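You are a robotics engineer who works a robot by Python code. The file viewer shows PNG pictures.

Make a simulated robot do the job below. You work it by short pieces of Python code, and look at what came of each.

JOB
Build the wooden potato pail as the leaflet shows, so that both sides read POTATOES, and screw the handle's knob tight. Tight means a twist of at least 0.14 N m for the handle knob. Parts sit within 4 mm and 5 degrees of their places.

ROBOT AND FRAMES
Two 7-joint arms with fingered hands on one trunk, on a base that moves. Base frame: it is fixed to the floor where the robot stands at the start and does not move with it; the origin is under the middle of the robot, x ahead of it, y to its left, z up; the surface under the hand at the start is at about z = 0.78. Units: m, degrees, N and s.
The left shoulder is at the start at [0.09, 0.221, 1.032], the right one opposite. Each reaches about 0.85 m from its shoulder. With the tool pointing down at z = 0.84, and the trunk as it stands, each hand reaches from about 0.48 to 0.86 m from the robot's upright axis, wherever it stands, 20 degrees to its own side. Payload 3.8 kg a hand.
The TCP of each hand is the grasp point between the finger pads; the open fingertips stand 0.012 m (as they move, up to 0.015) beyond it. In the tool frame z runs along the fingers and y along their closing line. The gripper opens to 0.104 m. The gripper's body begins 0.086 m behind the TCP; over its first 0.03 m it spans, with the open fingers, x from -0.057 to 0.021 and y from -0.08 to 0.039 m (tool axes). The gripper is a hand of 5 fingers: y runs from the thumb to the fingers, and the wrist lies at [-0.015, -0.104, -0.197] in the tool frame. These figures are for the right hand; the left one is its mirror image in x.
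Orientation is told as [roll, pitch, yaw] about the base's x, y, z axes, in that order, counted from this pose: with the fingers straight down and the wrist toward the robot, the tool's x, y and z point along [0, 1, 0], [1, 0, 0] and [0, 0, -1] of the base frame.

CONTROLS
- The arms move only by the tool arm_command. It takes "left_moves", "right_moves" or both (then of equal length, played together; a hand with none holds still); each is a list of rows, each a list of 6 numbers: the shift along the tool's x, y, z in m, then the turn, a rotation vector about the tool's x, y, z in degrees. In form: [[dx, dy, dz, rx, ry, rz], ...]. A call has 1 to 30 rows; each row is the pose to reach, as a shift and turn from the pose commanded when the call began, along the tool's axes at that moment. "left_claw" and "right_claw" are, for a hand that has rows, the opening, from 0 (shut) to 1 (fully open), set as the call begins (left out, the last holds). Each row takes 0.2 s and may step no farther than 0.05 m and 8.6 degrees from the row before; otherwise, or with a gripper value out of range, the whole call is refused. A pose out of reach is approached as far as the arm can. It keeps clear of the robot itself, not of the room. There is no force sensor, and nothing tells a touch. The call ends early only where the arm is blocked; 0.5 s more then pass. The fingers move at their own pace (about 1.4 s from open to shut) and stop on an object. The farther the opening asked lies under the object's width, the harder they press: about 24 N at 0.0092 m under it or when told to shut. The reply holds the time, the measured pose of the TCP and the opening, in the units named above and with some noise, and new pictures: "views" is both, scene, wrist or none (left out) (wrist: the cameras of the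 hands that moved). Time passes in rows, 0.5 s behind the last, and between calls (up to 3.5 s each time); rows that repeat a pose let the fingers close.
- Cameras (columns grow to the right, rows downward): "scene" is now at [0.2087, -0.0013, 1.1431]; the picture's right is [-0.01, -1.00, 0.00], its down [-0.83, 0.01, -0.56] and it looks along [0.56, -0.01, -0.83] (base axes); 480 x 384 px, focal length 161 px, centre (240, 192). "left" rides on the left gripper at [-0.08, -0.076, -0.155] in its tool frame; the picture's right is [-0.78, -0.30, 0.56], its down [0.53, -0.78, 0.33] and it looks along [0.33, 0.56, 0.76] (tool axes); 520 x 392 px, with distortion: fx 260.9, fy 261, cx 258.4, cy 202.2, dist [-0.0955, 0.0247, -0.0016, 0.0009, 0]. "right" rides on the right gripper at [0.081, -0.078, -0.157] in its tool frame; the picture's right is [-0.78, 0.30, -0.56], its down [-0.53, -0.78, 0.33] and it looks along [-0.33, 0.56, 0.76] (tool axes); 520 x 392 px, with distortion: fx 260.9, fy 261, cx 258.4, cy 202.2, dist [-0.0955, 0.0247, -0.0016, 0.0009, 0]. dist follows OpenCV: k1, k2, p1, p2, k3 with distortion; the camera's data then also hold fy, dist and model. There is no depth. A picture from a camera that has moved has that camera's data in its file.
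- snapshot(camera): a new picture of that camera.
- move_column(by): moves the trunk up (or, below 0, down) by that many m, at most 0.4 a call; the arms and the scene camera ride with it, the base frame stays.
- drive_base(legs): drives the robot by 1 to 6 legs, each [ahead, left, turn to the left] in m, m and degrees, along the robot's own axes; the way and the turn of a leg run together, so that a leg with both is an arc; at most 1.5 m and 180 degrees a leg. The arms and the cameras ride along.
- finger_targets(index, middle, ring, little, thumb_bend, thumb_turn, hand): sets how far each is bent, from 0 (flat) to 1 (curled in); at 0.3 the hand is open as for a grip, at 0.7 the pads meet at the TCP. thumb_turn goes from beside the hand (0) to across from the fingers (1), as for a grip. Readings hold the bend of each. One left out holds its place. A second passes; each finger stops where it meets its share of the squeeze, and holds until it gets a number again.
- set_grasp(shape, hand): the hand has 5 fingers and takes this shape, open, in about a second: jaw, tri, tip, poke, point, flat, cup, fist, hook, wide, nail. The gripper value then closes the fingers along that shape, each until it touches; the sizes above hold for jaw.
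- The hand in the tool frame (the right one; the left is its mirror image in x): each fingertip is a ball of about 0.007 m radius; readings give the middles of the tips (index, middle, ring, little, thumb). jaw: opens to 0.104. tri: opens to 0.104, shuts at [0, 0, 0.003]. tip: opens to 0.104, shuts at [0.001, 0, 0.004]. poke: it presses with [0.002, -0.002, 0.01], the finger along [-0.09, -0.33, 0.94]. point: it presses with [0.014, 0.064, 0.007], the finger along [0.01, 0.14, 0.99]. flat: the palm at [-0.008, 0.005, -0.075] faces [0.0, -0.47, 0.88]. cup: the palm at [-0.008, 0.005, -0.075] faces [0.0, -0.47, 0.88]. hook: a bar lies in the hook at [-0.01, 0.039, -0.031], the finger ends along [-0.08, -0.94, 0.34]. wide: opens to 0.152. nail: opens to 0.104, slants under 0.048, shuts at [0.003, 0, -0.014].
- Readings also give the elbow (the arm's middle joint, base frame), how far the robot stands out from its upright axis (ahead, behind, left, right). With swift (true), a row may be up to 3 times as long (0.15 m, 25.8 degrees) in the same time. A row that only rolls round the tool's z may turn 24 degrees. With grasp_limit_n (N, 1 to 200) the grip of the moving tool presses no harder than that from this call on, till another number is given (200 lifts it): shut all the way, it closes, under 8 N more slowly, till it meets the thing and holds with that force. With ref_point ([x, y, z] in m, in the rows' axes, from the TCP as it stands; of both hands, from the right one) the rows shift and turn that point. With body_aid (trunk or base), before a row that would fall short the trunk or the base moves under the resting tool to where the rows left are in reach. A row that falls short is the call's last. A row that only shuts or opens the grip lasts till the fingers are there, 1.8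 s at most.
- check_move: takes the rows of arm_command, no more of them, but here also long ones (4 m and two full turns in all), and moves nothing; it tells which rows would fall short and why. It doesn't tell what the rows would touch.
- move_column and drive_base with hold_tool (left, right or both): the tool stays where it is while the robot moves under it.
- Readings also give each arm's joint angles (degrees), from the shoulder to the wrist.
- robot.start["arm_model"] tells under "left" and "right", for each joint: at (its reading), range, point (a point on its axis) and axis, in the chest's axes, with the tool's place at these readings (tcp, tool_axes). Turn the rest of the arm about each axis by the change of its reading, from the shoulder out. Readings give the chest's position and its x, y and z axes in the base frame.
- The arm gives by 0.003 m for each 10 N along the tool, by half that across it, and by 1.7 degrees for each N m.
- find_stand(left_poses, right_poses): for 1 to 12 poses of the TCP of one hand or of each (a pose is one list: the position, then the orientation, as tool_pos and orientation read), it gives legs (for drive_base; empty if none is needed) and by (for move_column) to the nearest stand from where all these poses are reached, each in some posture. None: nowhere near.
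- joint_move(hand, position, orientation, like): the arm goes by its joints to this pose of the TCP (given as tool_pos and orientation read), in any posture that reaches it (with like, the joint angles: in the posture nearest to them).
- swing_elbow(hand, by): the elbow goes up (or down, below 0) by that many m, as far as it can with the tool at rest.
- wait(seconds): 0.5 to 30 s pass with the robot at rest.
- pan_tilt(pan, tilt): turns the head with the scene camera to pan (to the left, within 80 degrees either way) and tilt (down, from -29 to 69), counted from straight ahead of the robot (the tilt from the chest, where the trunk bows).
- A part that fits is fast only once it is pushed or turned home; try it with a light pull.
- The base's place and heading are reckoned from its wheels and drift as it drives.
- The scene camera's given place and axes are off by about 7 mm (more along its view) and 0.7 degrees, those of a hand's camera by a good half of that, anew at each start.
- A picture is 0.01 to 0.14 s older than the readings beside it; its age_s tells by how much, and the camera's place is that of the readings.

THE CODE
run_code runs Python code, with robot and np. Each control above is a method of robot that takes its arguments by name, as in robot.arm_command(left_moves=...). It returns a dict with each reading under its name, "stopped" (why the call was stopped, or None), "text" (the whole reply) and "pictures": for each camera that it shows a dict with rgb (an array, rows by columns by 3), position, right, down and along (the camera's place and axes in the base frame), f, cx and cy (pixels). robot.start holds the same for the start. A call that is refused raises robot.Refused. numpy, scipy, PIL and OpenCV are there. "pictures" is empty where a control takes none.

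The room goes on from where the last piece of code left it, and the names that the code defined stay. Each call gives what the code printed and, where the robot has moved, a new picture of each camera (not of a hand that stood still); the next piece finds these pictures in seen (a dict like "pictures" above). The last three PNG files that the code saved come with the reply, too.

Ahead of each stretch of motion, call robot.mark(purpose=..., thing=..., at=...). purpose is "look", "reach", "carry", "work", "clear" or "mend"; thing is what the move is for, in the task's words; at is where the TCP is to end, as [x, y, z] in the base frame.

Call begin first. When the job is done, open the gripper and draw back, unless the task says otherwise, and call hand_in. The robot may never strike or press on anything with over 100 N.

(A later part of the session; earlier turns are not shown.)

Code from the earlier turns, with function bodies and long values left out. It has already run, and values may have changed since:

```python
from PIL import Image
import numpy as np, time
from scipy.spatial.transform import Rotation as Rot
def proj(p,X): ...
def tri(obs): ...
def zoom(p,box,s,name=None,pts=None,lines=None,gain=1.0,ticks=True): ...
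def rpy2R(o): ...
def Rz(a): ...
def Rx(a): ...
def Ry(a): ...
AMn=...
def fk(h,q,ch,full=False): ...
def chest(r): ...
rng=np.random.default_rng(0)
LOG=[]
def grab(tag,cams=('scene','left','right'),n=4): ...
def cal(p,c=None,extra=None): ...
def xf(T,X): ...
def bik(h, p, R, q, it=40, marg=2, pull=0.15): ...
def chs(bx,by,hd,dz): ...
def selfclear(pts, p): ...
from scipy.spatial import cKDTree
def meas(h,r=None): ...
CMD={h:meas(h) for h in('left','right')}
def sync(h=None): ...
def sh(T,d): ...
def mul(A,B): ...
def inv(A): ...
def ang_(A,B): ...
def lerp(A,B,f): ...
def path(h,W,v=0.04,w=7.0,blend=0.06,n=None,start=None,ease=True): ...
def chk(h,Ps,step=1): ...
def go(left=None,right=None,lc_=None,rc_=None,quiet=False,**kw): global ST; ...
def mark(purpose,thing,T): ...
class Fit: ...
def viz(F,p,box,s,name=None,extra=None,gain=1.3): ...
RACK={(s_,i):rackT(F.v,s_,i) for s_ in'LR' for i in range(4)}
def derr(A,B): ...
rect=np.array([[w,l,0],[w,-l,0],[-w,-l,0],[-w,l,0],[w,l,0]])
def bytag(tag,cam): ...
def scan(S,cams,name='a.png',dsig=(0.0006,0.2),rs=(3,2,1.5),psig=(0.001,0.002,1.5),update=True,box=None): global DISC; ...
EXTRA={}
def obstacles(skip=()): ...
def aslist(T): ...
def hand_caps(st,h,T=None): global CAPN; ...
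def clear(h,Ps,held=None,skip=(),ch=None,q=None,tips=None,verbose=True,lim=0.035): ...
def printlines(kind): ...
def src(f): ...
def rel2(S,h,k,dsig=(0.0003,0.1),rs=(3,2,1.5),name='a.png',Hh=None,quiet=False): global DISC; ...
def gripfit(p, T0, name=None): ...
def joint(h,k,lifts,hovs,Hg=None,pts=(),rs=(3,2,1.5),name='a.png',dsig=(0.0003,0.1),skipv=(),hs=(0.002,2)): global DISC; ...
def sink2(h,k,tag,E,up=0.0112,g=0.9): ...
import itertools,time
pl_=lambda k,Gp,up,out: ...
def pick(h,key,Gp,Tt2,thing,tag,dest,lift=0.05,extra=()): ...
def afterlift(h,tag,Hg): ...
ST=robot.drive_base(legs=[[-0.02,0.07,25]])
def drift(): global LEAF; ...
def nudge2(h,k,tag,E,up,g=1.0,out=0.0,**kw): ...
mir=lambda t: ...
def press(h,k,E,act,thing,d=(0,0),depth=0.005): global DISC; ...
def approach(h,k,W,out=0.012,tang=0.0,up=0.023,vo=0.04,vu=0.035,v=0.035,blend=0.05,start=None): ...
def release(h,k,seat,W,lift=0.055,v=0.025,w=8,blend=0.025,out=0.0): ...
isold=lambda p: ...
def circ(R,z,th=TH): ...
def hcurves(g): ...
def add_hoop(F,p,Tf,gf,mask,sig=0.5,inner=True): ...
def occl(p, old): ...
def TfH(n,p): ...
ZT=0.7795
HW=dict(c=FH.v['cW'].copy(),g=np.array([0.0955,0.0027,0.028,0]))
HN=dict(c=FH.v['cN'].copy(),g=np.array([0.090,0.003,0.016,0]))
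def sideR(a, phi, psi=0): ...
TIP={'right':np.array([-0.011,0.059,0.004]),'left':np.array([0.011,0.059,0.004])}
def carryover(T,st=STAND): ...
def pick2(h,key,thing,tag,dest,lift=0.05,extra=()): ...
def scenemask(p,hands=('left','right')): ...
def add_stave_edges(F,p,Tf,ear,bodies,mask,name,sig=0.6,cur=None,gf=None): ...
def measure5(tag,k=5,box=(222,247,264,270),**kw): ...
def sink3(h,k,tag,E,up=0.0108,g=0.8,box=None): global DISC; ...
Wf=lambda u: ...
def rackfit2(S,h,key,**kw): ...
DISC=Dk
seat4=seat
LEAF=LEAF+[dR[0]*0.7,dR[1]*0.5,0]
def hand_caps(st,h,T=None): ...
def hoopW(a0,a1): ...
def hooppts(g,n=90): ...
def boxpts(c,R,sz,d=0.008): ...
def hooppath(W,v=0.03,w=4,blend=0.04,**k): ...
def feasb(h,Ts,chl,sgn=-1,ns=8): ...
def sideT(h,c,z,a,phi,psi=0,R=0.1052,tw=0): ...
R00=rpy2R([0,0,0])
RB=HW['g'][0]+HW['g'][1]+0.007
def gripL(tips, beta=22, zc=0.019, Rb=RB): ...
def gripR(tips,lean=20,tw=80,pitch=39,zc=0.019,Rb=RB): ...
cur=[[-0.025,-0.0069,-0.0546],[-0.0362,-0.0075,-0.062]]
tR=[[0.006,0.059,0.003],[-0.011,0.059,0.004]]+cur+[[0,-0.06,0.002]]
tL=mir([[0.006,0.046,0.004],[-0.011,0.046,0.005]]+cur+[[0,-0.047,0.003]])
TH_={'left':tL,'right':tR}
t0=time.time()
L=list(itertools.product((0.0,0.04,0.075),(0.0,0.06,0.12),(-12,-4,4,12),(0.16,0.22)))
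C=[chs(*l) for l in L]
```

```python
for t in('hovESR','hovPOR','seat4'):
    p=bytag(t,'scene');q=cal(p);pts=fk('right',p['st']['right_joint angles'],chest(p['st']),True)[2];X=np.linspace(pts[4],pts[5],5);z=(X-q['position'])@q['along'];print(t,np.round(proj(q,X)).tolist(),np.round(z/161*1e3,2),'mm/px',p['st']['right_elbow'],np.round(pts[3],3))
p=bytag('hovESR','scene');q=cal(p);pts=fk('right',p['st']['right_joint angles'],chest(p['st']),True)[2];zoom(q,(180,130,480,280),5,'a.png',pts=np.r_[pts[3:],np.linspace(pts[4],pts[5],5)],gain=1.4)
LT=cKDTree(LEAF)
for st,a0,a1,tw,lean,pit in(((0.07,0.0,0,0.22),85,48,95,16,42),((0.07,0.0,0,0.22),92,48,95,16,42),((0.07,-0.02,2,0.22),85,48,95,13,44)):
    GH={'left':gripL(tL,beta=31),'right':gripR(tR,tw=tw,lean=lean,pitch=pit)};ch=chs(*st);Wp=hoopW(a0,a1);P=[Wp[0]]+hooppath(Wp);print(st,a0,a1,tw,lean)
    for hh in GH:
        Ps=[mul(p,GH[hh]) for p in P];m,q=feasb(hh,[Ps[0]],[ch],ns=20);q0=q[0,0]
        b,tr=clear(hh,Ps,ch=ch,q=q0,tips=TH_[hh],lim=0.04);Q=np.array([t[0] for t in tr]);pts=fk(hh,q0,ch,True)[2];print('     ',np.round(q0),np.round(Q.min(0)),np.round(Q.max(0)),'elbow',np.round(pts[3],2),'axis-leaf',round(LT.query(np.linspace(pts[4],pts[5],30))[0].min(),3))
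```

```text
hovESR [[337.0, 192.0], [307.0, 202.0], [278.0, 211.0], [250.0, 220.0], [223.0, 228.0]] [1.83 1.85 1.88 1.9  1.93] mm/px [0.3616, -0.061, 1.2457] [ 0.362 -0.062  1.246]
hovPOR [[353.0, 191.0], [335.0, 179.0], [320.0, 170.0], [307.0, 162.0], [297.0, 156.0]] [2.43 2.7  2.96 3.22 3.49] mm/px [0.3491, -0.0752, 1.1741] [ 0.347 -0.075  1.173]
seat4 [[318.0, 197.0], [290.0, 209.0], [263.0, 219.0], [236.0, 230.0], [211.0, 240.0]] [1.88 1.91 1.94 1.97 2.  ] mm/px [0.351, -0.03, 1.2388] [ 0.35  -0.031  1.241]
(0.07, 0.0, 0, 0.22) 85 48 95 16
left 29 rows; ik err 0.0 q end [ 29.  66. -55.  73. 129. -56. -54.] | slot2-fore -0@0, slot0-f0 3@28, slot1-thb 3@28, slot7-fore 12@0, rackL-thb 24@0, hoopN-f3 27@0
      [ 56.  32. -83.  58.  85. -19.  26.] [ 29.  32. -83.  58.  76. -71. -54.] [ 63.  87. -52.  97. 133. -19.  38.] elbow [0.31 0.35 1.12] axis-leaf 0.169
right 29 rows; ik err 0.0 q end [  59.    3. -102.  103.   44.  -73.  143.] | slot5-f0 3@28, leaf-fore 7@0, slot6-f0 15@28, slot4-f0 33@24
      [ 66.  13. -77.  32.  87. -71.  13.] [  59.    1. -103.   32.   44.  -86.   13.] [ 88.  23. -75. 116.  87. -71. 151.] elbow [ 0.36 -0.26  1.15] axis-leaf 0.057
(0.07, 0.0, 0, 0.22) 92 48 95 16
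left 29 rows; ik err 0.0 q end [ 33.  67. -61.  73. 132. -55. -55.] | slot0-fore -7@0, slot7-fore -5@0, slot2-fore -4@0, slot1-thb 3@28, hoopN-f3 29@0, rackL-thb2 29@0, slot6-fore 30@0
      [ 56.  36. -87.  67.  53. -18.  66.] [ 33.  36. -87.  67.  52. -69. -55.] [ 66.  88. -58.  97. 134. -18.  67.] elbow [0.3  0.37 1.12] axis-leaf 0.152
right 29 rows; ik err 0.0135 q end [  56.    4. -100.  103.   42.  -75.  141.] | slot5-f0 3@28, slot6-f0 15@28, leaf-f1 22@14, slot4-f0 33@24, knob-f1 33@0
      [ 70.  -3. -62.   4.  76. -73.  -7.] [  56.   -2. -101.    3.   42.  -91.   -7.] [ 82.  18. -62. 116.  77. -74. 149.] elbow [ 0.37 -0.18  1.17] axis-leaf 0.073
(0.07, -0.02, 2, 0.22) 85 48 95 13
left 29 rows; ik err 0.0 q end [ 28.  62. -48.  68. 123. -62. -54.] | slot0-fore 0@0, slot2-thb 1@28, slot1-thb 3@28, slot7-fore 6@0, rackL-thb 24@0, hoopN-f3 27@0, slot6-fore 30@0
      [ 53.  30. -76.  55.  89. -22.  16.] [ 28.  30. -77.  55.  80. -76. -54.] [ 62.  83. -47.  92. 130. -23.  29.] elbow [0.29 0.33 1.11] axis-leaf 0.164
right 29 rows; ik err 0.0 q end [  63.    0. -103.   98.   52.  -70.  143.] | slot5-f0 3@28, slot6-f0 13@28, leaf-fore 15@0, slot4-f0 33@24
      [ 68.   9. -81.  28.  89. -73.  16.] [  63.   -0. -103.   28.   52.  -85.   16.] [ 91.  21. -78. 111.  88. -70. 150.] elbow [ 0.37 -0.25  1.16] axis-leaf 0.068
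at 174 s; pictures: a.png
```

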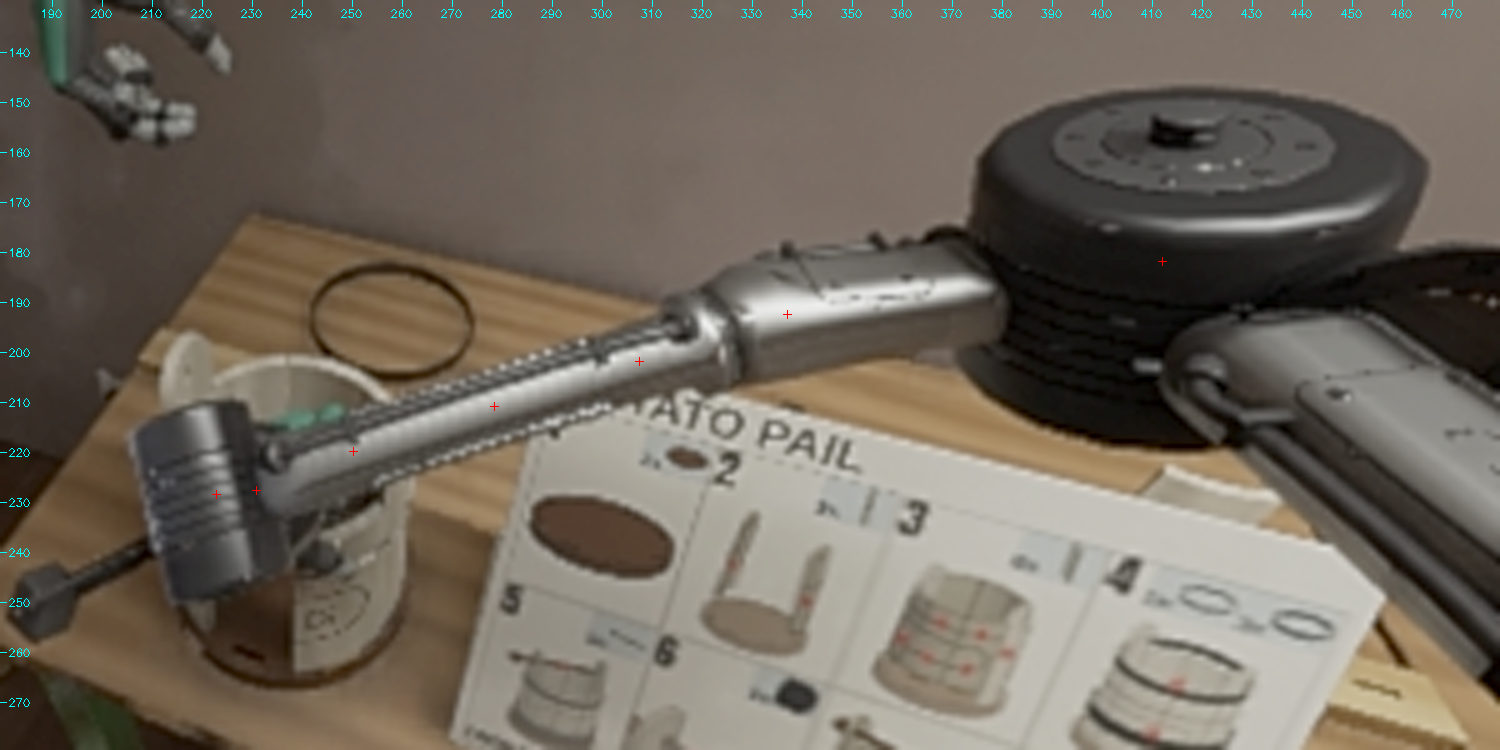

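```python
_hc2=hand_caps
def hand_caps(st,h,T=None):
    global CAPN
    C_=_hc2(st,h,T);pts=fk(h,st[h+'_joint angles'],chest(st),True)[2];n=list(CAPN)
    C_[-2]=(pts[4],pts[5],0.025);C_+=[(pts[3],pts[4],0.032),(pts[3],pts[3],0.078),(pts[5],pts[5],0.045)];CAPN=n+['fore1','elbow','wr'];return C_
STAND=(0.065,0.0,0.0,0.22);A0,A1=82,48
GW=lambda e,tl=tL,tr=tR:{'left':gripL(tl,beta=29,Rb=RB+e),'right':gripR(tr,tw=95,lean=16,pitch=42,Rb=RB+e)}
H0=hoopW(A0,A1)[0]
WL=carryover(mul(sh(H0,[0,0,0.30]),GW(0.02)['left']),STAND);WR=carryover(mul(sh(H0,[0,0,0.27]),GW(0.02)['right']),STAND);print(np.round(aslist(WL),3),np.round(aslist(WR),3))
PR=release('right',4,seat4,lambda u:[(np.array([0.335,0.245,1.08]),lerp(u,WR,0.3)[1]),WR],lift=0.05,v=0.03,blend=0.04)
sync('left');PL=path('left',[WL],n=len(PR)-3);PL=[CMD['left']]*3+PL
b1,t1=clear('right',PR,tips=tR,lim=0.05);b2,t2=clear('left',PL,tips=tL,lim=0.05);r1=chk('right',PR);r2=chk('left',PL);print(r1,r2,max(ang_(a[1],b[1]) for a,b in zip(PL,PL[1:])))
def handgap(PL,PR,t1,t2,ch=None):
    ch=ch or chest(ST);out=9
    for pl__,pr__,ql,qr in zip(PL,PR,t2,t1):
        cs=[hand_caps({hh+'_fingertips':TH_[hh],hh+'_joint angles':q[0],'chest position':ch[0],'chest axes':ch[1].T},hh,p) for hh,p,q in(('left',pl__,ql),('right',pr__,qr))]
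        out=min(out,min(np.linalg.norm(np.linspace(a,b,5)[:,None]-np.linspace(c,d,5)[None],axis=2).min()-r-r2 for a,b,r in cs[0] for c,d,r2 in cs[1]))
    return out
print(handgap(PL,PR,t1,t2))
```

```text
[  0.46    0.446   1.1   -28.961   1.251  20.627] [ 0.499  0.179  1.106 20.603 38.708 35.53 ]
right 16 rows; ik err 0.0 q end [ 92.  31. -83.  63. 102. -90.  35.] | slot5-f3 7@0, slot4-f2 9@0, slot6-f3 24@0, slot3-f0 37@0
left 16 rows; ik err 0.0 q end [ 80.  47. -74.  84.  84. -52.  40.] | 
every row is in reach
right fingertips at the last pose, as now bent (base frame): [[0.498, 0.191, 1.098], [0.507, 0.174, 1.094], [0.539, 0.157, 1.145], [0.547, 0.147, 1.147], [0.49, 0.176, 1.109]] every row is in reach
left fingertips at the last pose, as now bent (base frame): [[0.487, 0.445, 1.1], [0.481, 0.46, 1.091], [0.437, 0.489, 1.136], [0.432, 0.501, 1.136], [0.435, 0.435, 1.098]] 8.578071051531348
0.10901102510910796
at 174 s; pictures: scene
```

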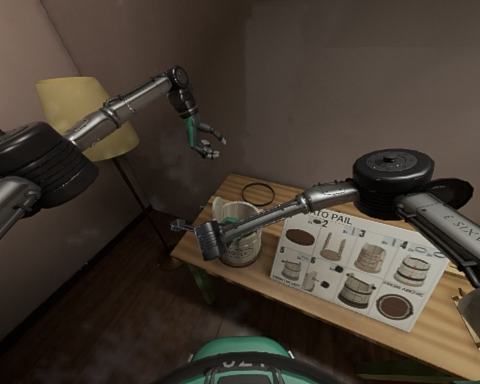

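```python
PL=path('left',[WL],n=len(PR)+2)
mark('clear','TATO stave',WR);go(left=PL,right=PR,lc_=0.75,rc_=1.0);print(ST['left_fingertips'],ST['right_fingertips'],ST['left_shape'],ST['right_shape'])
S=grab('staves');S1=S;f=scan(S,['scene','left','right'],name='b.png',dsig=(0.001,0.3),update=False)
zoom(S['scene'],(190,180,290,280),9,'a.png',gain=1.4);
```

```text
t 178.5 stopped None base [-0.036, 0.0632, 25.1] chest [-0.0532, 0.0566, 1.2734]
  left [0.4619, 0.4461, 1.098] [-29.0, 1.5, 20.5] open 0.0759 err mm [ 1.9  0.1 -2.1] deg [-0.1  0.2 -0.1] q [79.9, 47.5, -73.7, 84.4, 83.6, -52.0, 40.3]
  right [0.4966, 0.1803, 1.1048] [20.7, 38.6, 35.7] open 0.103 err mm [-2.1  1.2 -1.1] deg [ 0.1 -0.   0.1] q [91.9, 31.1, -82.9, 63.8, 101.8, -89.8, 35.3]
[[-0.009, 0.0455, 0.004], [0.0092, 0.0463, 0.0042], [0.0249, -0.0069, -0.0556], [0.0368, -0.0077, -0.0615], [-0.0004, -0.0465, 0.0037]] [[0.0096, 0.0582, 0.0032], [-0.0085, 0.0591, 0.0043], [-0.025, -0.0069, -0.0546], [-0.0362, -0.0075, -0.062], [-0.0001, -0.0593, 0.002]] tri tri
disc [0.3925 0.267  0.8028 2.7052] moved [-0.1  0.7  0.1] 0.21 rms 0.39
  slot 0 [ 0.7 -0.4  1. ] [-0.8 -0.2  1.4] sd z 0.7
  slot 1 [0.1 0.4 0.2] [-0.2  0.2 -0.1] sd z 0.8
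  slot 2 [ 0.3  0.2 -0.3] [-0.   0.3  0.9] sd z 0.6
  slot 3 [0.5 0.2 0.2] [ 0.7  0.2 -0.4] sd z 0.8
  slot 4 [ 0.2 -1.1  0.6] [ 0.4  0.  -0.5] sd z 0.7
  slot 5 [-0.3  0.4  0.9] [-0.4  0.1  1.2] sd z 0.8
  slot 6 [ 0.1 -0.1 -0.4] [0.2 0.  0.3] sd z 0.9
  slot 7 [0.3 1.3 0.8] [-0.1 -0.2 -0.2] sd z 0.7
at 179 s; pictures: scene, right, left, a.png
```

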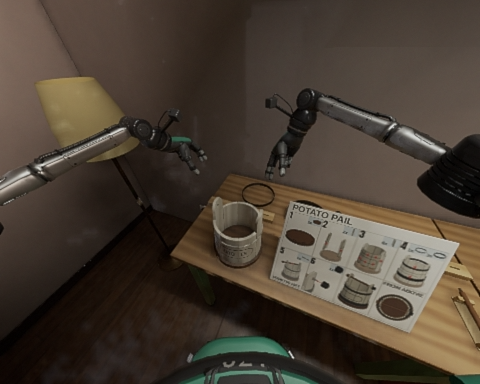

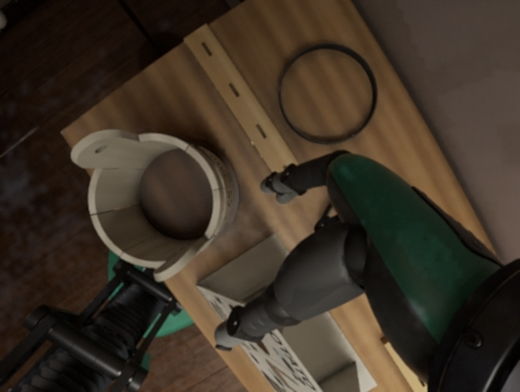

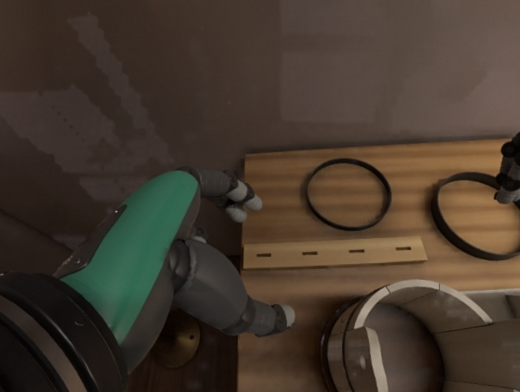

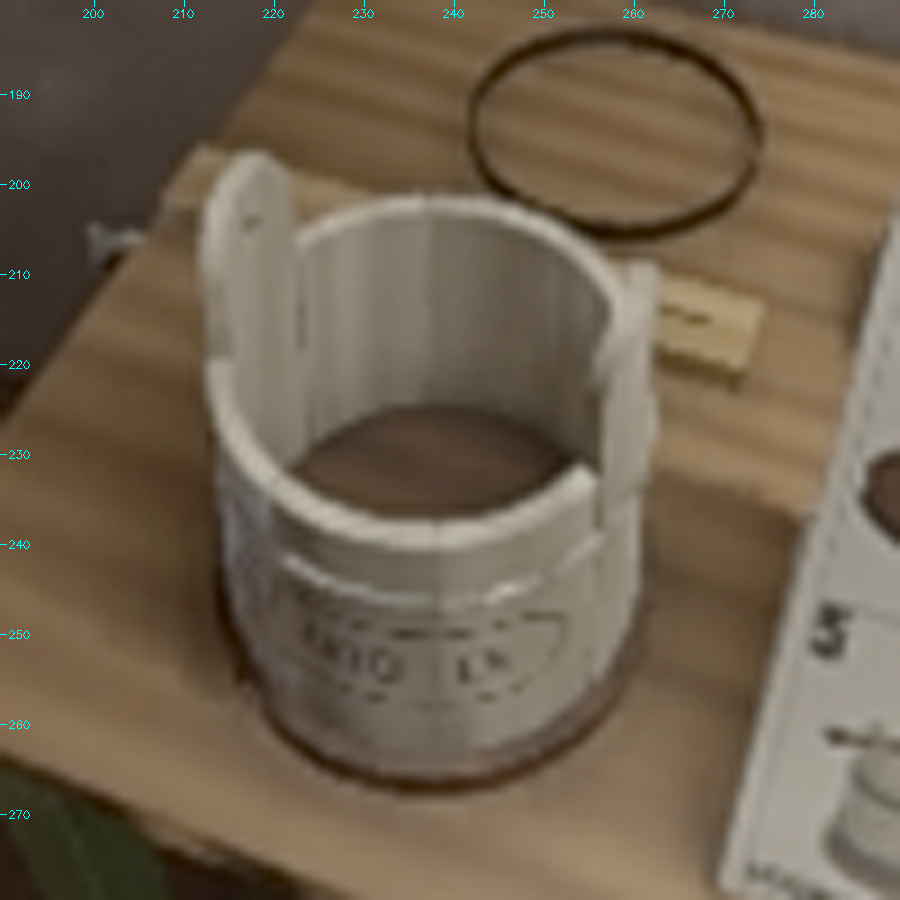

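```python
def legto(x,y,hd):
    b=ST['robot x, y, heading'];th=hd-b[2];s_=np.sinc(np.radians(th)/2/np.pi);d=Rz(-b[2]-th/2)@np.array([x-b[0],y-b[1],0])/s_;return [round(float(d[0]),4),round(float(d[1]),4),round(float(th),2)]
def ridecheck(leg,held=None,lim=0.1):
    b=ST['robot x, y, heading'];Bn=(np.array([b[0],b[1],0]),Rz(b[2]));O=obstacles()
    for hh in('left','right'):
        best={};caps=hand_caps(ST,hh)
        for s_ in np.linspace(0,1,15):
            th=leg[2]*s_;Bm=mul(mul(Bn,(Rz(th/2)@np.array([leg[0],leg[1],0])*s_*np.sinc(np.radians(th)/2/np.pi),Rz(th))),inv(Bn))
            items=[(np.linspace(a,b_,8),r,n_) for (a,b_,r),n_ in zip(caps,CAPN)]+([(held[hh],0,'held')] if held and hh in held else [])
            for X,r,n_ in items:
                for k_,t in O.items():
                    d=t.query(xf(Bm,X))[0].min()-r
                    if d<best.get(k_,(9,))[0]:best[k_]=(d,n_,s_)
        print(hh,np.round(mul(Bm,meas(hh))[0],3),[(k_,round(v[0]*1e3),v[1],round(float(v[2]),2)) for k_,v in best.items() if v[0]<lim])
leg=legto(*STAND[:3]);print(leg);ridecheck(leg)
DISC[3]=2.6;W1=dict(DISC=DISC.copy(),LEAF=LEAF.copy(),EXTRA=dict(EXTRA),cW=HW['c'].copy(),cN=HN['c'].copy());N1=len(LOG)
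mark('reach','wide hoop',mul(H0,GW(0)['left']))
ST=robot.drive_base(legs=[leg]);print(ST['stopped'],ST['robot x, y, heading'],ST['chest position']);sync()
S=grab('atA');f=scan(S,['scene'],name='b.png',dsig=(0.004,0.6),psig=(0.0004,0.0005,0.7),rs=(4,3,2,1.5),update=False)
```

```text
[0.0855, -0.0843, -25.1]
left [0.678 0.136 1.098] [('slot2', 92, 'thb', 0.14)]
right [ 0.597 -0.12   1.105] [('leaf', 89, 'thb', 0.14)]
None [0.0647, -0.0015, -0.3] [0.0442, 0.0024, 1.2734]
disc [0.3933 0.2671 0.8028 2.3628] moved [0.7 0.7 0.1] -0.24 rms 0.46
  slot 0 [-0.  0.  0.] [-0.2 -0.1  0.1] sd z 0.5
  slot 1 [-0.1 -0.1 -0.1] [ 0.5  0.5 -0.1] sd z 0.5
  slot 2 [-0.1 -0.  -0. ] [0.1 0.3 0.1] sd z 0.5
  slot 3 [-0. -0.  0.] [0.2 0.2 0. ] sd z 0.5
  slot 4 [ 0.  -0.2  0.1] [ 0.1 -0.   0.6] sd z 0.5
  slot 5 [-0.1  0.   0.1] [ 0.2 -0.  -0. ] sd z 0.5
  slot 6 [ 0.2 -0.  -0.1] [-0.4  0.1 -0.2] sd z 0.5
  slot 7 [-0.1  0.  -0. ] [0.3 0.5 0.2] sd z 0.5
at 181 s; pictures: scene, right, left, b.png
```

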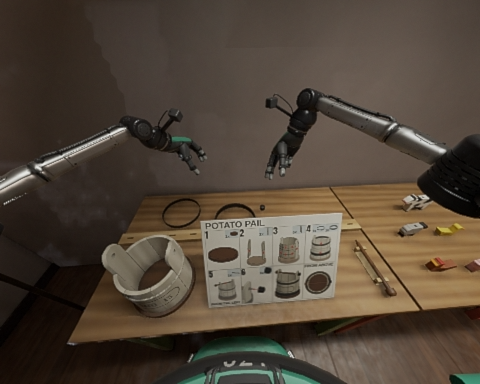

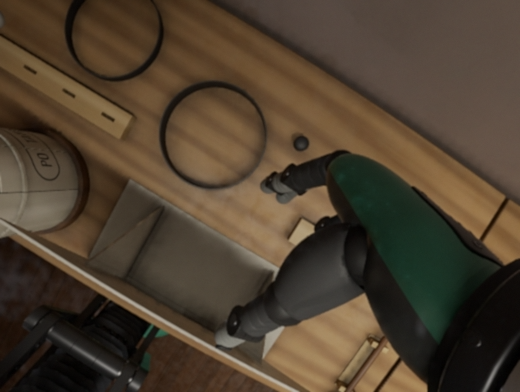

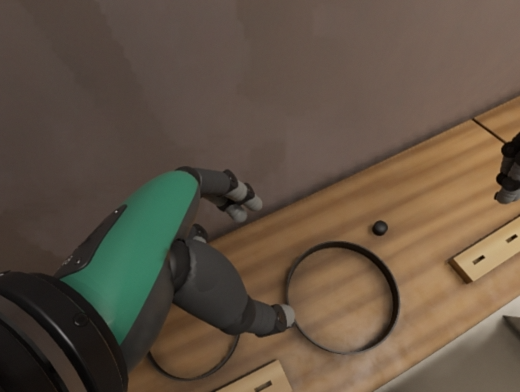

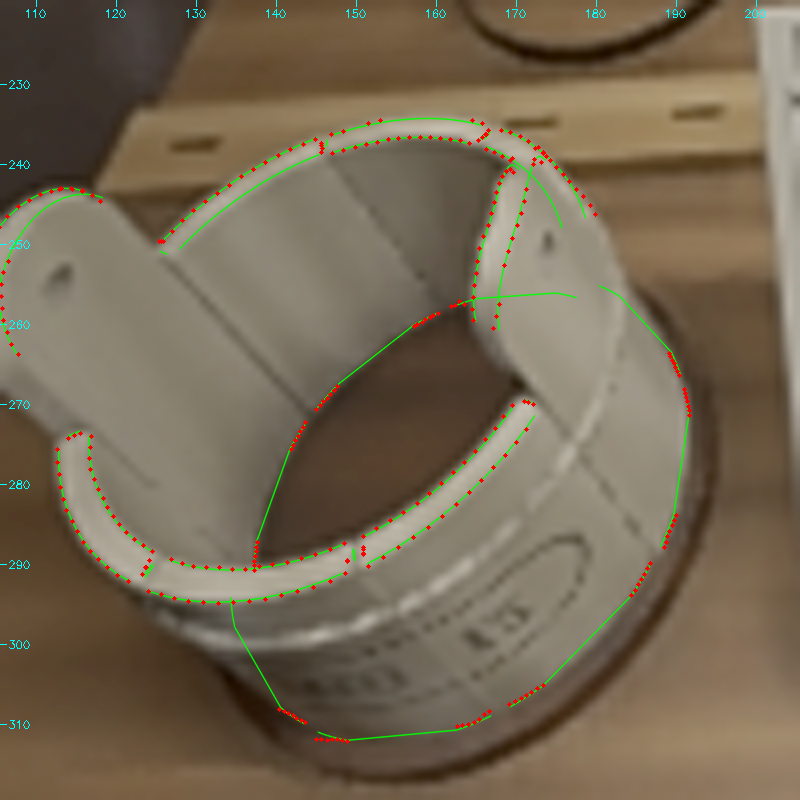

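```python
DISC[:2]=f.v['disc'][:2];DISC[3]=2.5;SA=S
def hoopfit(pw,pn,name='a.png',gs=(0.001,0.0005,0.002,1e-5),rs=(5,3,2,1.5),cs=0.005,zs=0.002,boxes=None):
    f=Fit();f.add('zt',ZT,zs);f.add('cW',HW['c'],cs);f.add('cN',HN['c'],cs);f.add('gW',HW['g'],gs);f.add('gN',HN['g'],gs)
    for r_ in rs:
        f.terms=[]
        for n,pp in(('W',pw),('N',pn)):
            for p in pp:
                m=occl(p,0);f.pic(p);add_hoop(f,p,(lambda n:lambda v:(np.r_[v['c'+n],v['zt'][0]],np.eye(3)))(n),(lambda n:lambda v:v['g'+n])(n),(lambda m:lambda uv,X:m(uv))(m),sig=0.5 if p['cam']!='scene' else 1.0)
        f.search(r_);f.solve(2)
    f.rep(['zt','cW','cN','gW','gN']);return f
f=hoopfit([S['left'],S['right']],[S['right'],S['left'],S['scene']])
Image.fromarray(np.hstack([viz(f,S['right'],(50,0,320,220),3.5),viz(f,S['left'],(140,172,410,392),3.5)])).save('a.png')
print([np.round(f.v[f.pic(S[c])][:3]*1e3,1) for c in('left','right')])
kn=tri([(cal(S['left']),(380,227.3)),(cal(S['right']),(300.3,142.8))]) if False else None
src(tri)
```

```text
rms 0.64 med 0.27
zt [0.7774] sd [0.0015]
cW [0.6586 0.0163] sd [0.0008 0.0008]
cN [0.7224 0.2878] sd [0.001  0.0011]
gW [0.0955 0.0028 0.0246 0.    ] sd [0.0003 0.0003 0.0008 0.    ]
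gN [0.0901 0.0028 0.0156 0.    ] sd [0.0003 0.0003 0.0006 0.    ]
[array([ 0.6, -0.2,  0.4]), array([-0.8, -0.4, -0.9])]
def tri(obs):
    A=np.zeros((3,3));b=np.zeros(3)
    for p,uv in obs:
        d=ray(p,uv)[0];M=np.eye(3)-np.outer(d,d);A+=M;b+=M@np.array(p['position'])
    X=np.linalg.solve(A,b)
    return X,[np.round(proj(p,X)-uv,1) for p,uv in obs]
at 181 s; pictures: a.png
```

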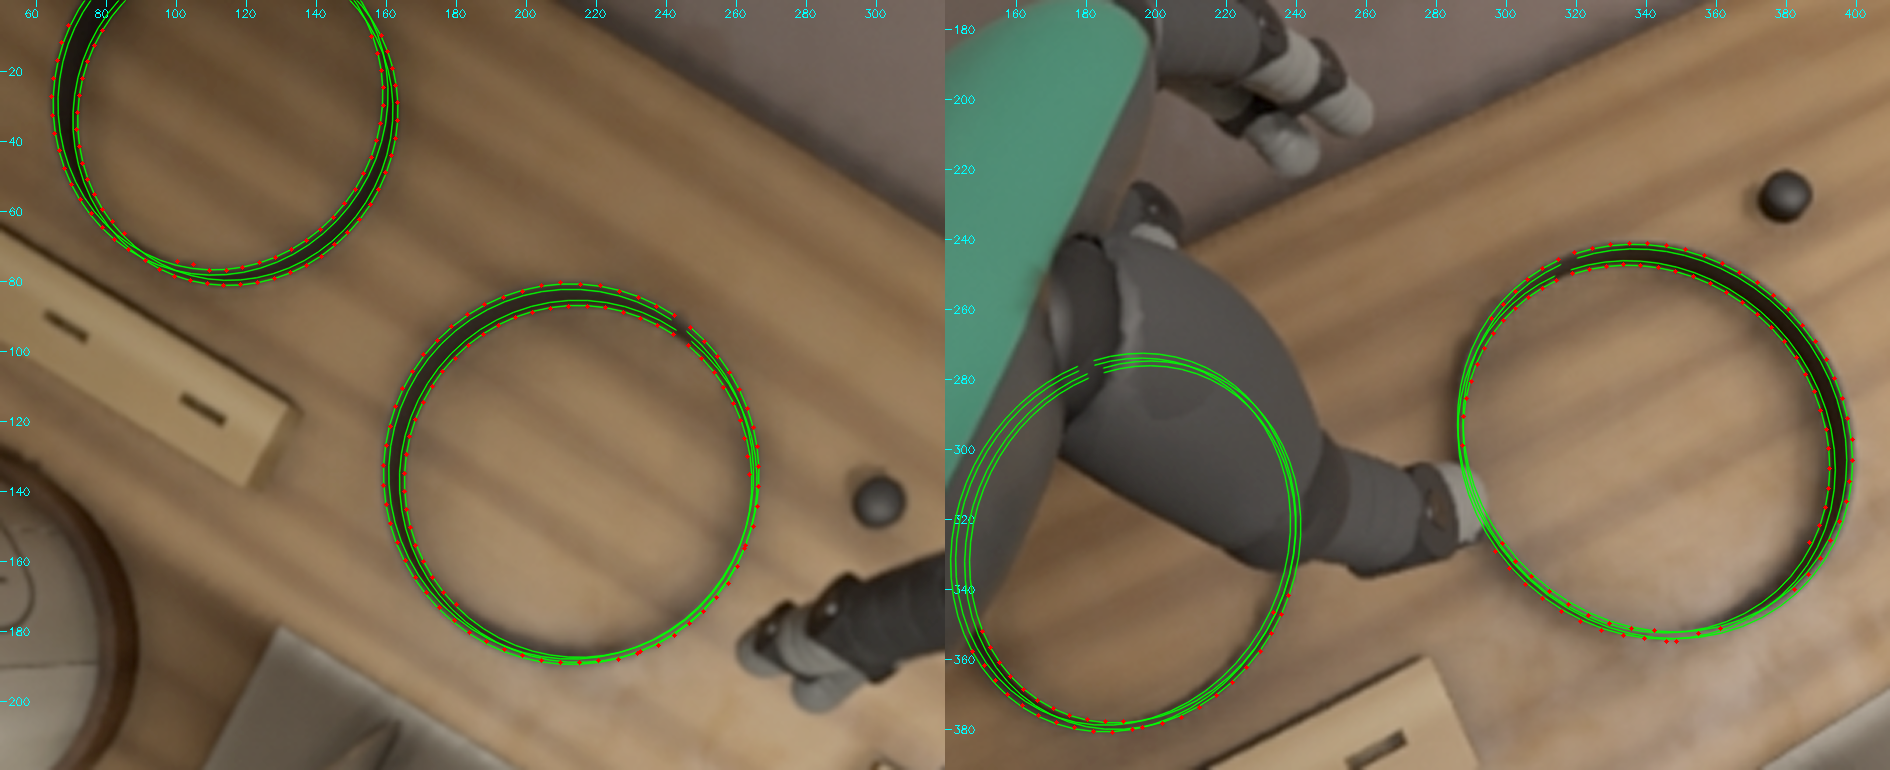

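```python
import re,ast
HW['c']=f.v['cW'].copy();HN['c']=f.v['cN'].copy();ZT=0.778;HW['g'][2]=0.026
def tipsat(h,row):
    t=robot.check_move(**{h+'_moves':[list(map(float,row))]})['text'];return np.array(ast.literal_eval(t[t.index('[['):t.index(']]')+2]))
def cmdpose(h,verbose=True):
    X0=tipsat(h,[0]*6);A=np.array([(tipsat(h,np.r_[np.eye(3)[i]*1.9,0,0,0])-tipsat(h,np.r_[-np.eye(3)[i]*1.9,0,0,0])).mean(0)/3.8 for i in range(3)]).T
    U,_,Vt=np.linalg.svd(A);R=U@Vt;p=(X0-np.array(ST[h+'_fingertips'])@R.T).mean(0)
    if verbose:print(h,'commanded - believed',derr((p,R),CMD[h]),'measured - commanded',derr(meas(h),(p,R)))
    return p,R
t0=time.time()
for hh in('left','right'):
    for _ in range(2):cmdpose(hh)
print(time.time()-t0)
```

```text
Traceback (most recent call last):
  File "code147", line 13, in <module>
    for _ in range(2):cmdpose(hh)
                      ~~~~~~~^^^^
  File "code147", line 7, in cmdpose
    X0=tipsat(h,[0]*6);A=np.array([(tipsat(h,np.r_[np.eye(3)[i]*1.9,0,0,0])-tipsat(h,np.r_[-np.eye(3)[i]*1.9,0,0,0])).mean(0)/3.8 for i in range(3)]).T
                                    ~~~~~~^^^^^^^^^^^^^^^^^^^^^^^^^^^^^^^^^
  File "code147", line 5, in tipsat
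    t=robot.check_move(**{h+'_moves':[list(map(float,row))]})['text'];return np.array(ast.literal_eval(t[t.index('[['):t.index(']]')+2]))
      ~~~~~~~~~~~~~~~~^^^^^^^^^^^^^^^^^^^^^^^^^^^^^^^^^^^^^^^
Refused: 1.9 is not a number from -1.5 to 1.5
at 181 s; pictures: scene
```

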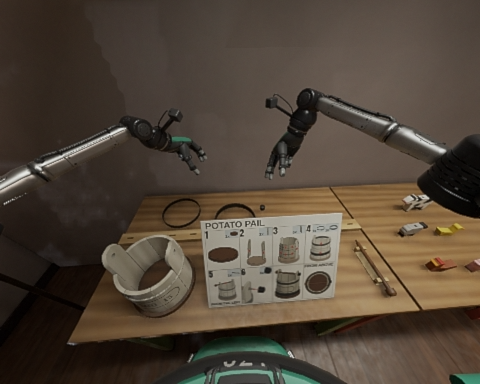

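```python
def cmdpose(h,verbose=True):
    XX=np.array([[tipsat(h,np.r_[s_*np.eye(3)[i]*1.4,0,0,0]) for s_ in(1,-1)] for i in range(3)]);A=((XX[:,0]-XX[:,1]).mean(1)/2.8).T
    U,_,Vt=np.linalg.svd(A);R=U@Vt;p=(XX.mean((0,1))-np.array(ST[h+'_fingertips'])@R.T).mean(0)
    if verbose:print(h,'commanded - believed',derr((p,R),CMD[h]),'measured - commanded',derr(meas(h),(p,R)))
    return p,R
t0=time.time()
for hh in('left','right'):
    for _ in range(2):cmdpose(hh)
print(time.time()-t0)
```

```text
left commanded - believed (array([-1.6,  0.9,  0.6]), array([-0.06, -0.02,  0.04])) measured - commanded (array([ 1.6, -0.9, -0.6]), array([ 0.06,  0.02, -0.04]))
left commanded - believed (array([-1.6,  0.9,  0.6]), array([-0.06, -0.02,  0.04])) measured - commanded (array([ 1.6, -0.9, -0.6]), array([ 0.06,  0.02, -0.04]))
right commanded - believed (array([-0.7,  0.6,  1.7]), array([-0.05, -0.04, -0.02])) measured - commanded (array([ 0.7, -0.6, -1.7]), array([0.05, 0.04, 0.02]))
right commanded - believed (array([-0.7,  0.6,  1.7]), array([-0.05, -0.04, -0.02])) measured - commanded (array([ 0.7, -0.6, -1.7]), array([0.05, 0.04, 0.02]))
29.53484797477722
at 181 s; pictures: scene
```

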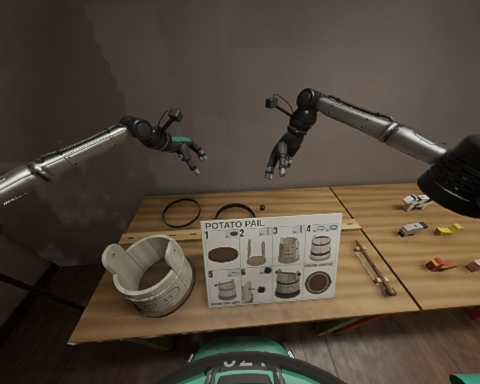

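```python
TC={hh:cmdpose(hh,False) for hh in('left','right')}
RB=0.1055;tL=ST['left_fingertips'];tR=ST['right_fingertips'];tL=[tL[0],[0.011,-0.007,-0.053]]+tL[2:];TH_={'left':tL,'right':tR}
GW=lambda e,zc=0.0175:{'left':gripL(tL,beta=29,Rb=RB+e,zc=zc),'right':gripR(tR,tw=95,lean=16,pitch=42,Rb=RB+e,zc=zc)}
H0=hoopW(A0,A1)[0];EXTRA['hoopW']=hooppts(HW['g'])+np.r_[HW['c'],ZT];EXTRA['table']=boxpts(np.array([0.56,0.0,ZT]),Rz(2.4),(0.6,1.0,0.0),0.005)
PP={}
for hh in TC:
    CMD[hh]=TC[hh];PP[hh]=path(hh,[mul(sh(H0,[0,0,0.06]),GW(0.018)[hh]),mul(H0,GW(0.010)[hh])],n=13,blend=0.03);clear(hh,PP[hh],tips=TH_[hh],lim=0.04);print(chk(hh,PP[hh])[:60])
```

```text
left 13 rows; ik err 0.0 q end [ 53.  28. -73.  51.  86. -26.  14.] | table-thb 7@12, slot2-fore1 7@12, hoopW-thb 8@12, rackL-thb 14@12, hoopN-f3 18@12, slot0-fore 32@12
every row is in reach
left fingertips at the last pose, as n
right 13 rows; ik err 0.0 q end [ 67.  15. -82.  34.  92. -69.  16.] | table-f1 2@12, hoopW-f0 10@12, leaf-fore 30@12
every row is in reach
right fingertips at the last pose, as
at 181 s; pictures: scene
```

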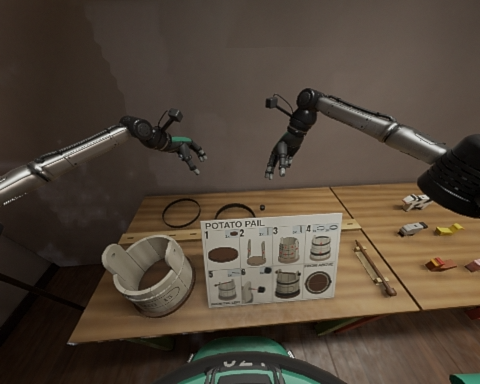

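```python
GW.__defaults__=(0.019,)
mark('reach','wide hoop',mul(H0,GW(0)['left']))
ST=robot.finger_targets(middle=0.95,hand='left');tL=ST['left_fingertips'];TH_['left']=tL;print(tL,ST['left_bend'])
for hh in TC:PP[hh]=path(hh,[mul(sh(H0,[0,0,0.04]),GW(0.013)[hh])],n=10)
go(**PP);S=grab('preHoop')
for hh in TC:
    print(ST[hh+'_elbow']);clear(hh,path(hh,[mul(H0,GW(0.0)[hh])],n=4),tips=TH_[hh],lim=0.05)
f=hoopfit([S['left'],S['right']],[],cs=0.002,zs=0.003)
Image.fromarray(np.hstack([viz(f,S['right'],(20,0,320,280),3),viz(f,S['left'],(220,112,520,392),3)])).save('a.png');print([np.round(f.v[f.pic(S[c])][:3]*1e3,1) for c in('left','right')])
```

```text
[[-0.009, 0.0455, 0.004], [0.0105, 0.0043, -0.0075], [0.0249, -0.0069, -0.0556], [0.0368, -0.0077, -0.0615], [-0.0004, -0.0465, 0.0037]] [0.4, 0.74, 0.95, 0.96, 0.42, 0.99]
t 185.1 stopped None base [0.0645, -0.0013, -0.3] chest [0.0441, 0.0024, 1.2734]
  left [0.6715, 0.1335, 0.8403] [-28.6, 2.4, -3.2] open 0.079 err mm [-3.2  3.2  2.2] deg [ 0.3 -0.   0. ] q [57.6, 35.0, -77.8, 62.1, 81.9, -27.5, 26.0]
  right [0.5997, -0.1196, 0.8736] [20.6, 38.6, 10.4] open 0.103 err mm [ 0.7 -0.4  0.5] deg [ 0.  -0.1 -0. ] q [71.4, 21.8, -86.0, 45.7, 95.5, -70.5, 21.7]
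[0.3005, 0.3665, 1.1343]
left 4 rows; ik err 0.0 q end [ 54.  28. -75.  52.  84. -25.  18.] | hoopW-thb -2@3, table-thb 8@3, slot2-fore1 11@3, rackL-thb 23@3, hoopN-f3 26@3, slot0-fore 34@3, slot7-fore 43@3, slot1-fore 46@3
[0.3459, -0.2992, 1.1717]
right 4 rows; ik err 0.0 q end [ 67.  14. -83.  33.  93. -69.  16.] | hoopW-f0 0@3, table-f1 4@3, leaf-fore 33@3
rms 0.78 med 0.39
zt [0.7788] sd [0.0016]
cW [0.6637 0.0167] sd [0.0009 0.0008]
cN [0.7224 0.2878] sd [0.002 0.002]
gW [0.0968 0.0029 0.0252 0.    ] sd [0.0006 0.0005 0.0011 0.    ]
gN [0.09  0.003 0.016 0.   ] sd [0.001  0.0005 0.002  0.    ]
[array([1. , 0.7, 0.3]), array([-0.7,  0. , -0.7])]
at 185 s; pictures: scene, right, left, a.png
```

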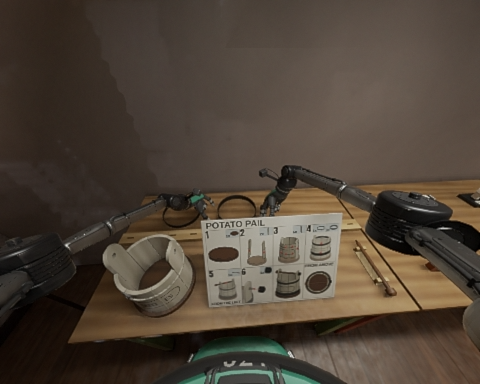

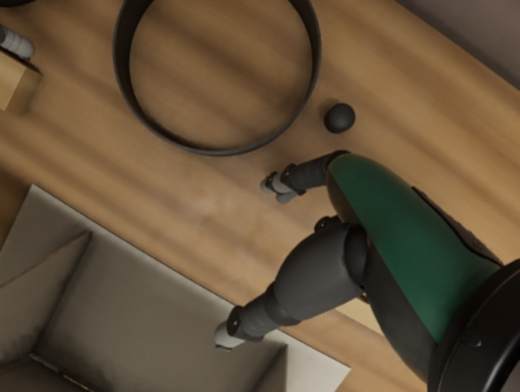

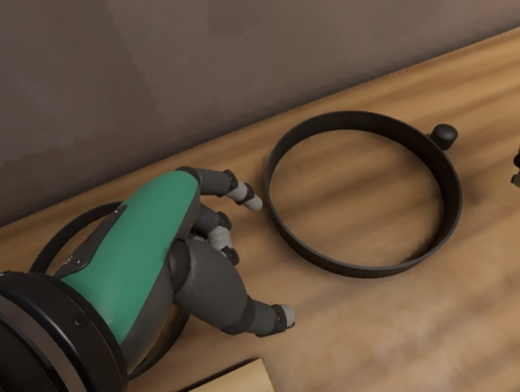

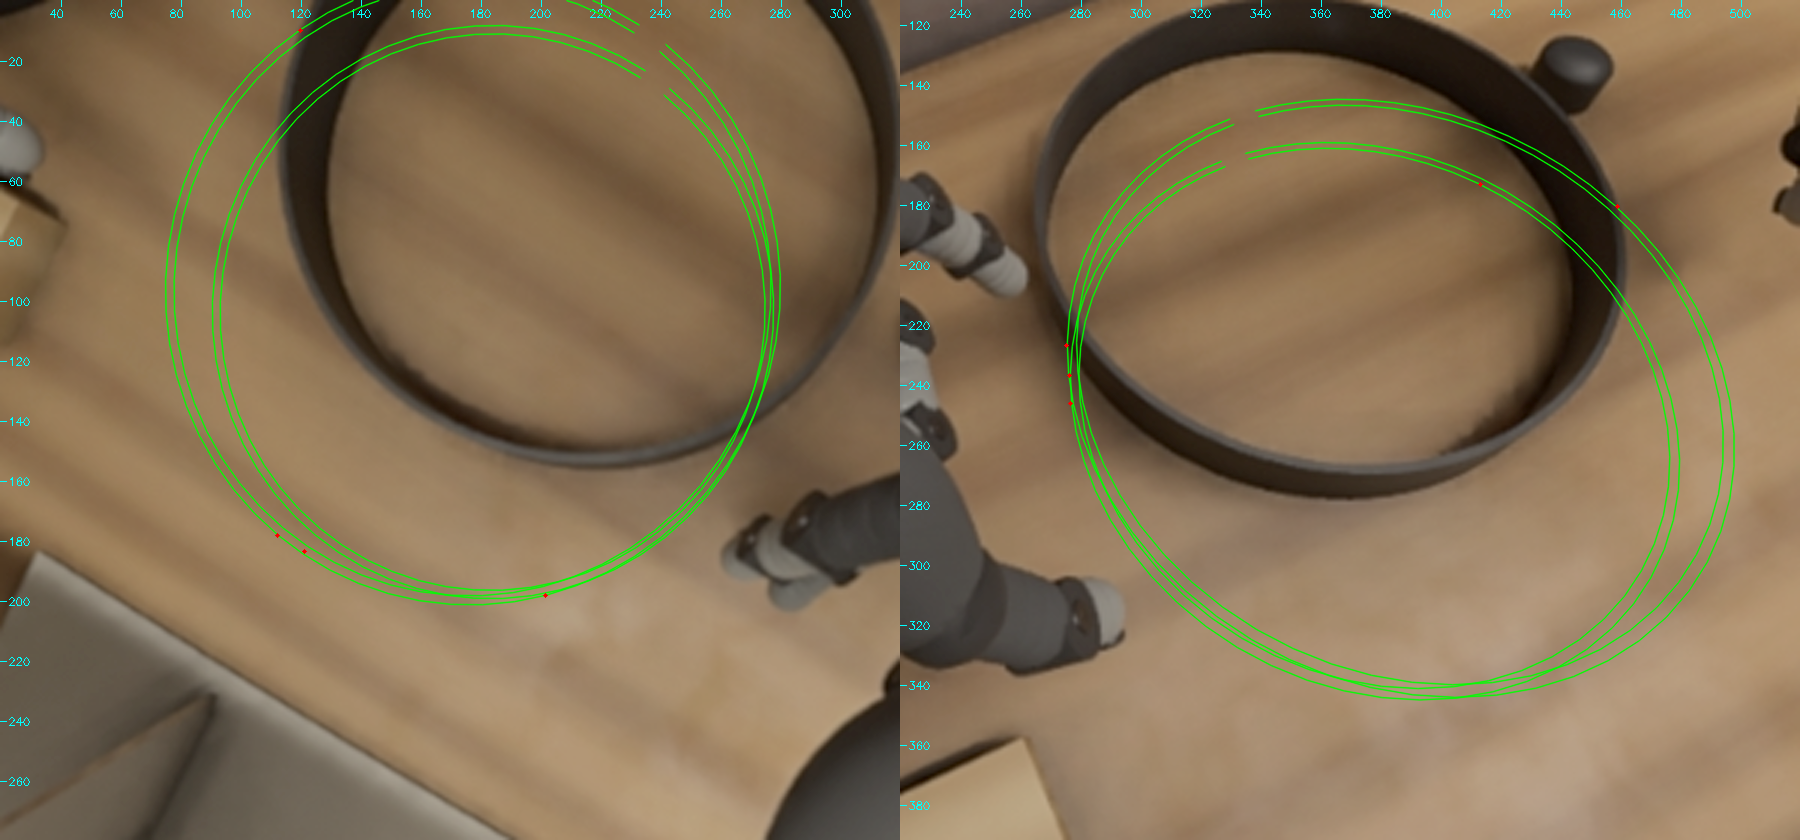

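```python
S2=grab('preHoop2');print(ST['left_fingertips'])
ims=[]
for c in('right','left'):
    q=cal(S2[c]);L=[(circ(0.098,0)+np.r_[HW['c'],ZT],0),(circ(0.093,0)+np.r_[HN['c'],ZT],2),(circ(0.012,0.01)+[0.738,-0.126,ZT],1)]+[(xf(RACK[k],rect),3) for k in RACK]
    L=[(X,ci) for X,ci in L if ((X-q['position'])@q['along']>0.05).all()];ims.append(zoom(q,(0,0,520,392),1.8,lines=L))
Image.fromarray(np.hstack(ims)).save('a.png')
Image.fromarray(np.hstack([zoom(cal(s_['scene']),(150,170,300,240),6,lines=[circ(0.098,0.026)+np.r_[HW['c'],ZT]],gain=1.3) for s_ in(SA,S2)])).save('b.png')
for s_ in(SA,S2):print([(c,np.round(s_[c]['position'],3)) for c in s_])
```

```text
[[-0.009, 0.0455, 0.004], [0.0087, -0.0122, -0.0495], [0.0249, -0.0069, -0.0556], [0.0368, -0.0077, -0.0615], [-0.0004, -0.0465, 0.0037]]
[('scene', array([ 0.172, -0.   ,  1.409])), ('left', array([0.605, 0.147, 1.273])), ('right', array([ 0.64 , -0.093,  1.288]))]
[('scene', array([0.17 , 0.001, 1.409])), ('left', array([0.604, 0.142, 1.018])), ('right', array([ 0.645, -0.092,  1.059]))]
at 185 s; pictures: a.png, b.png
```

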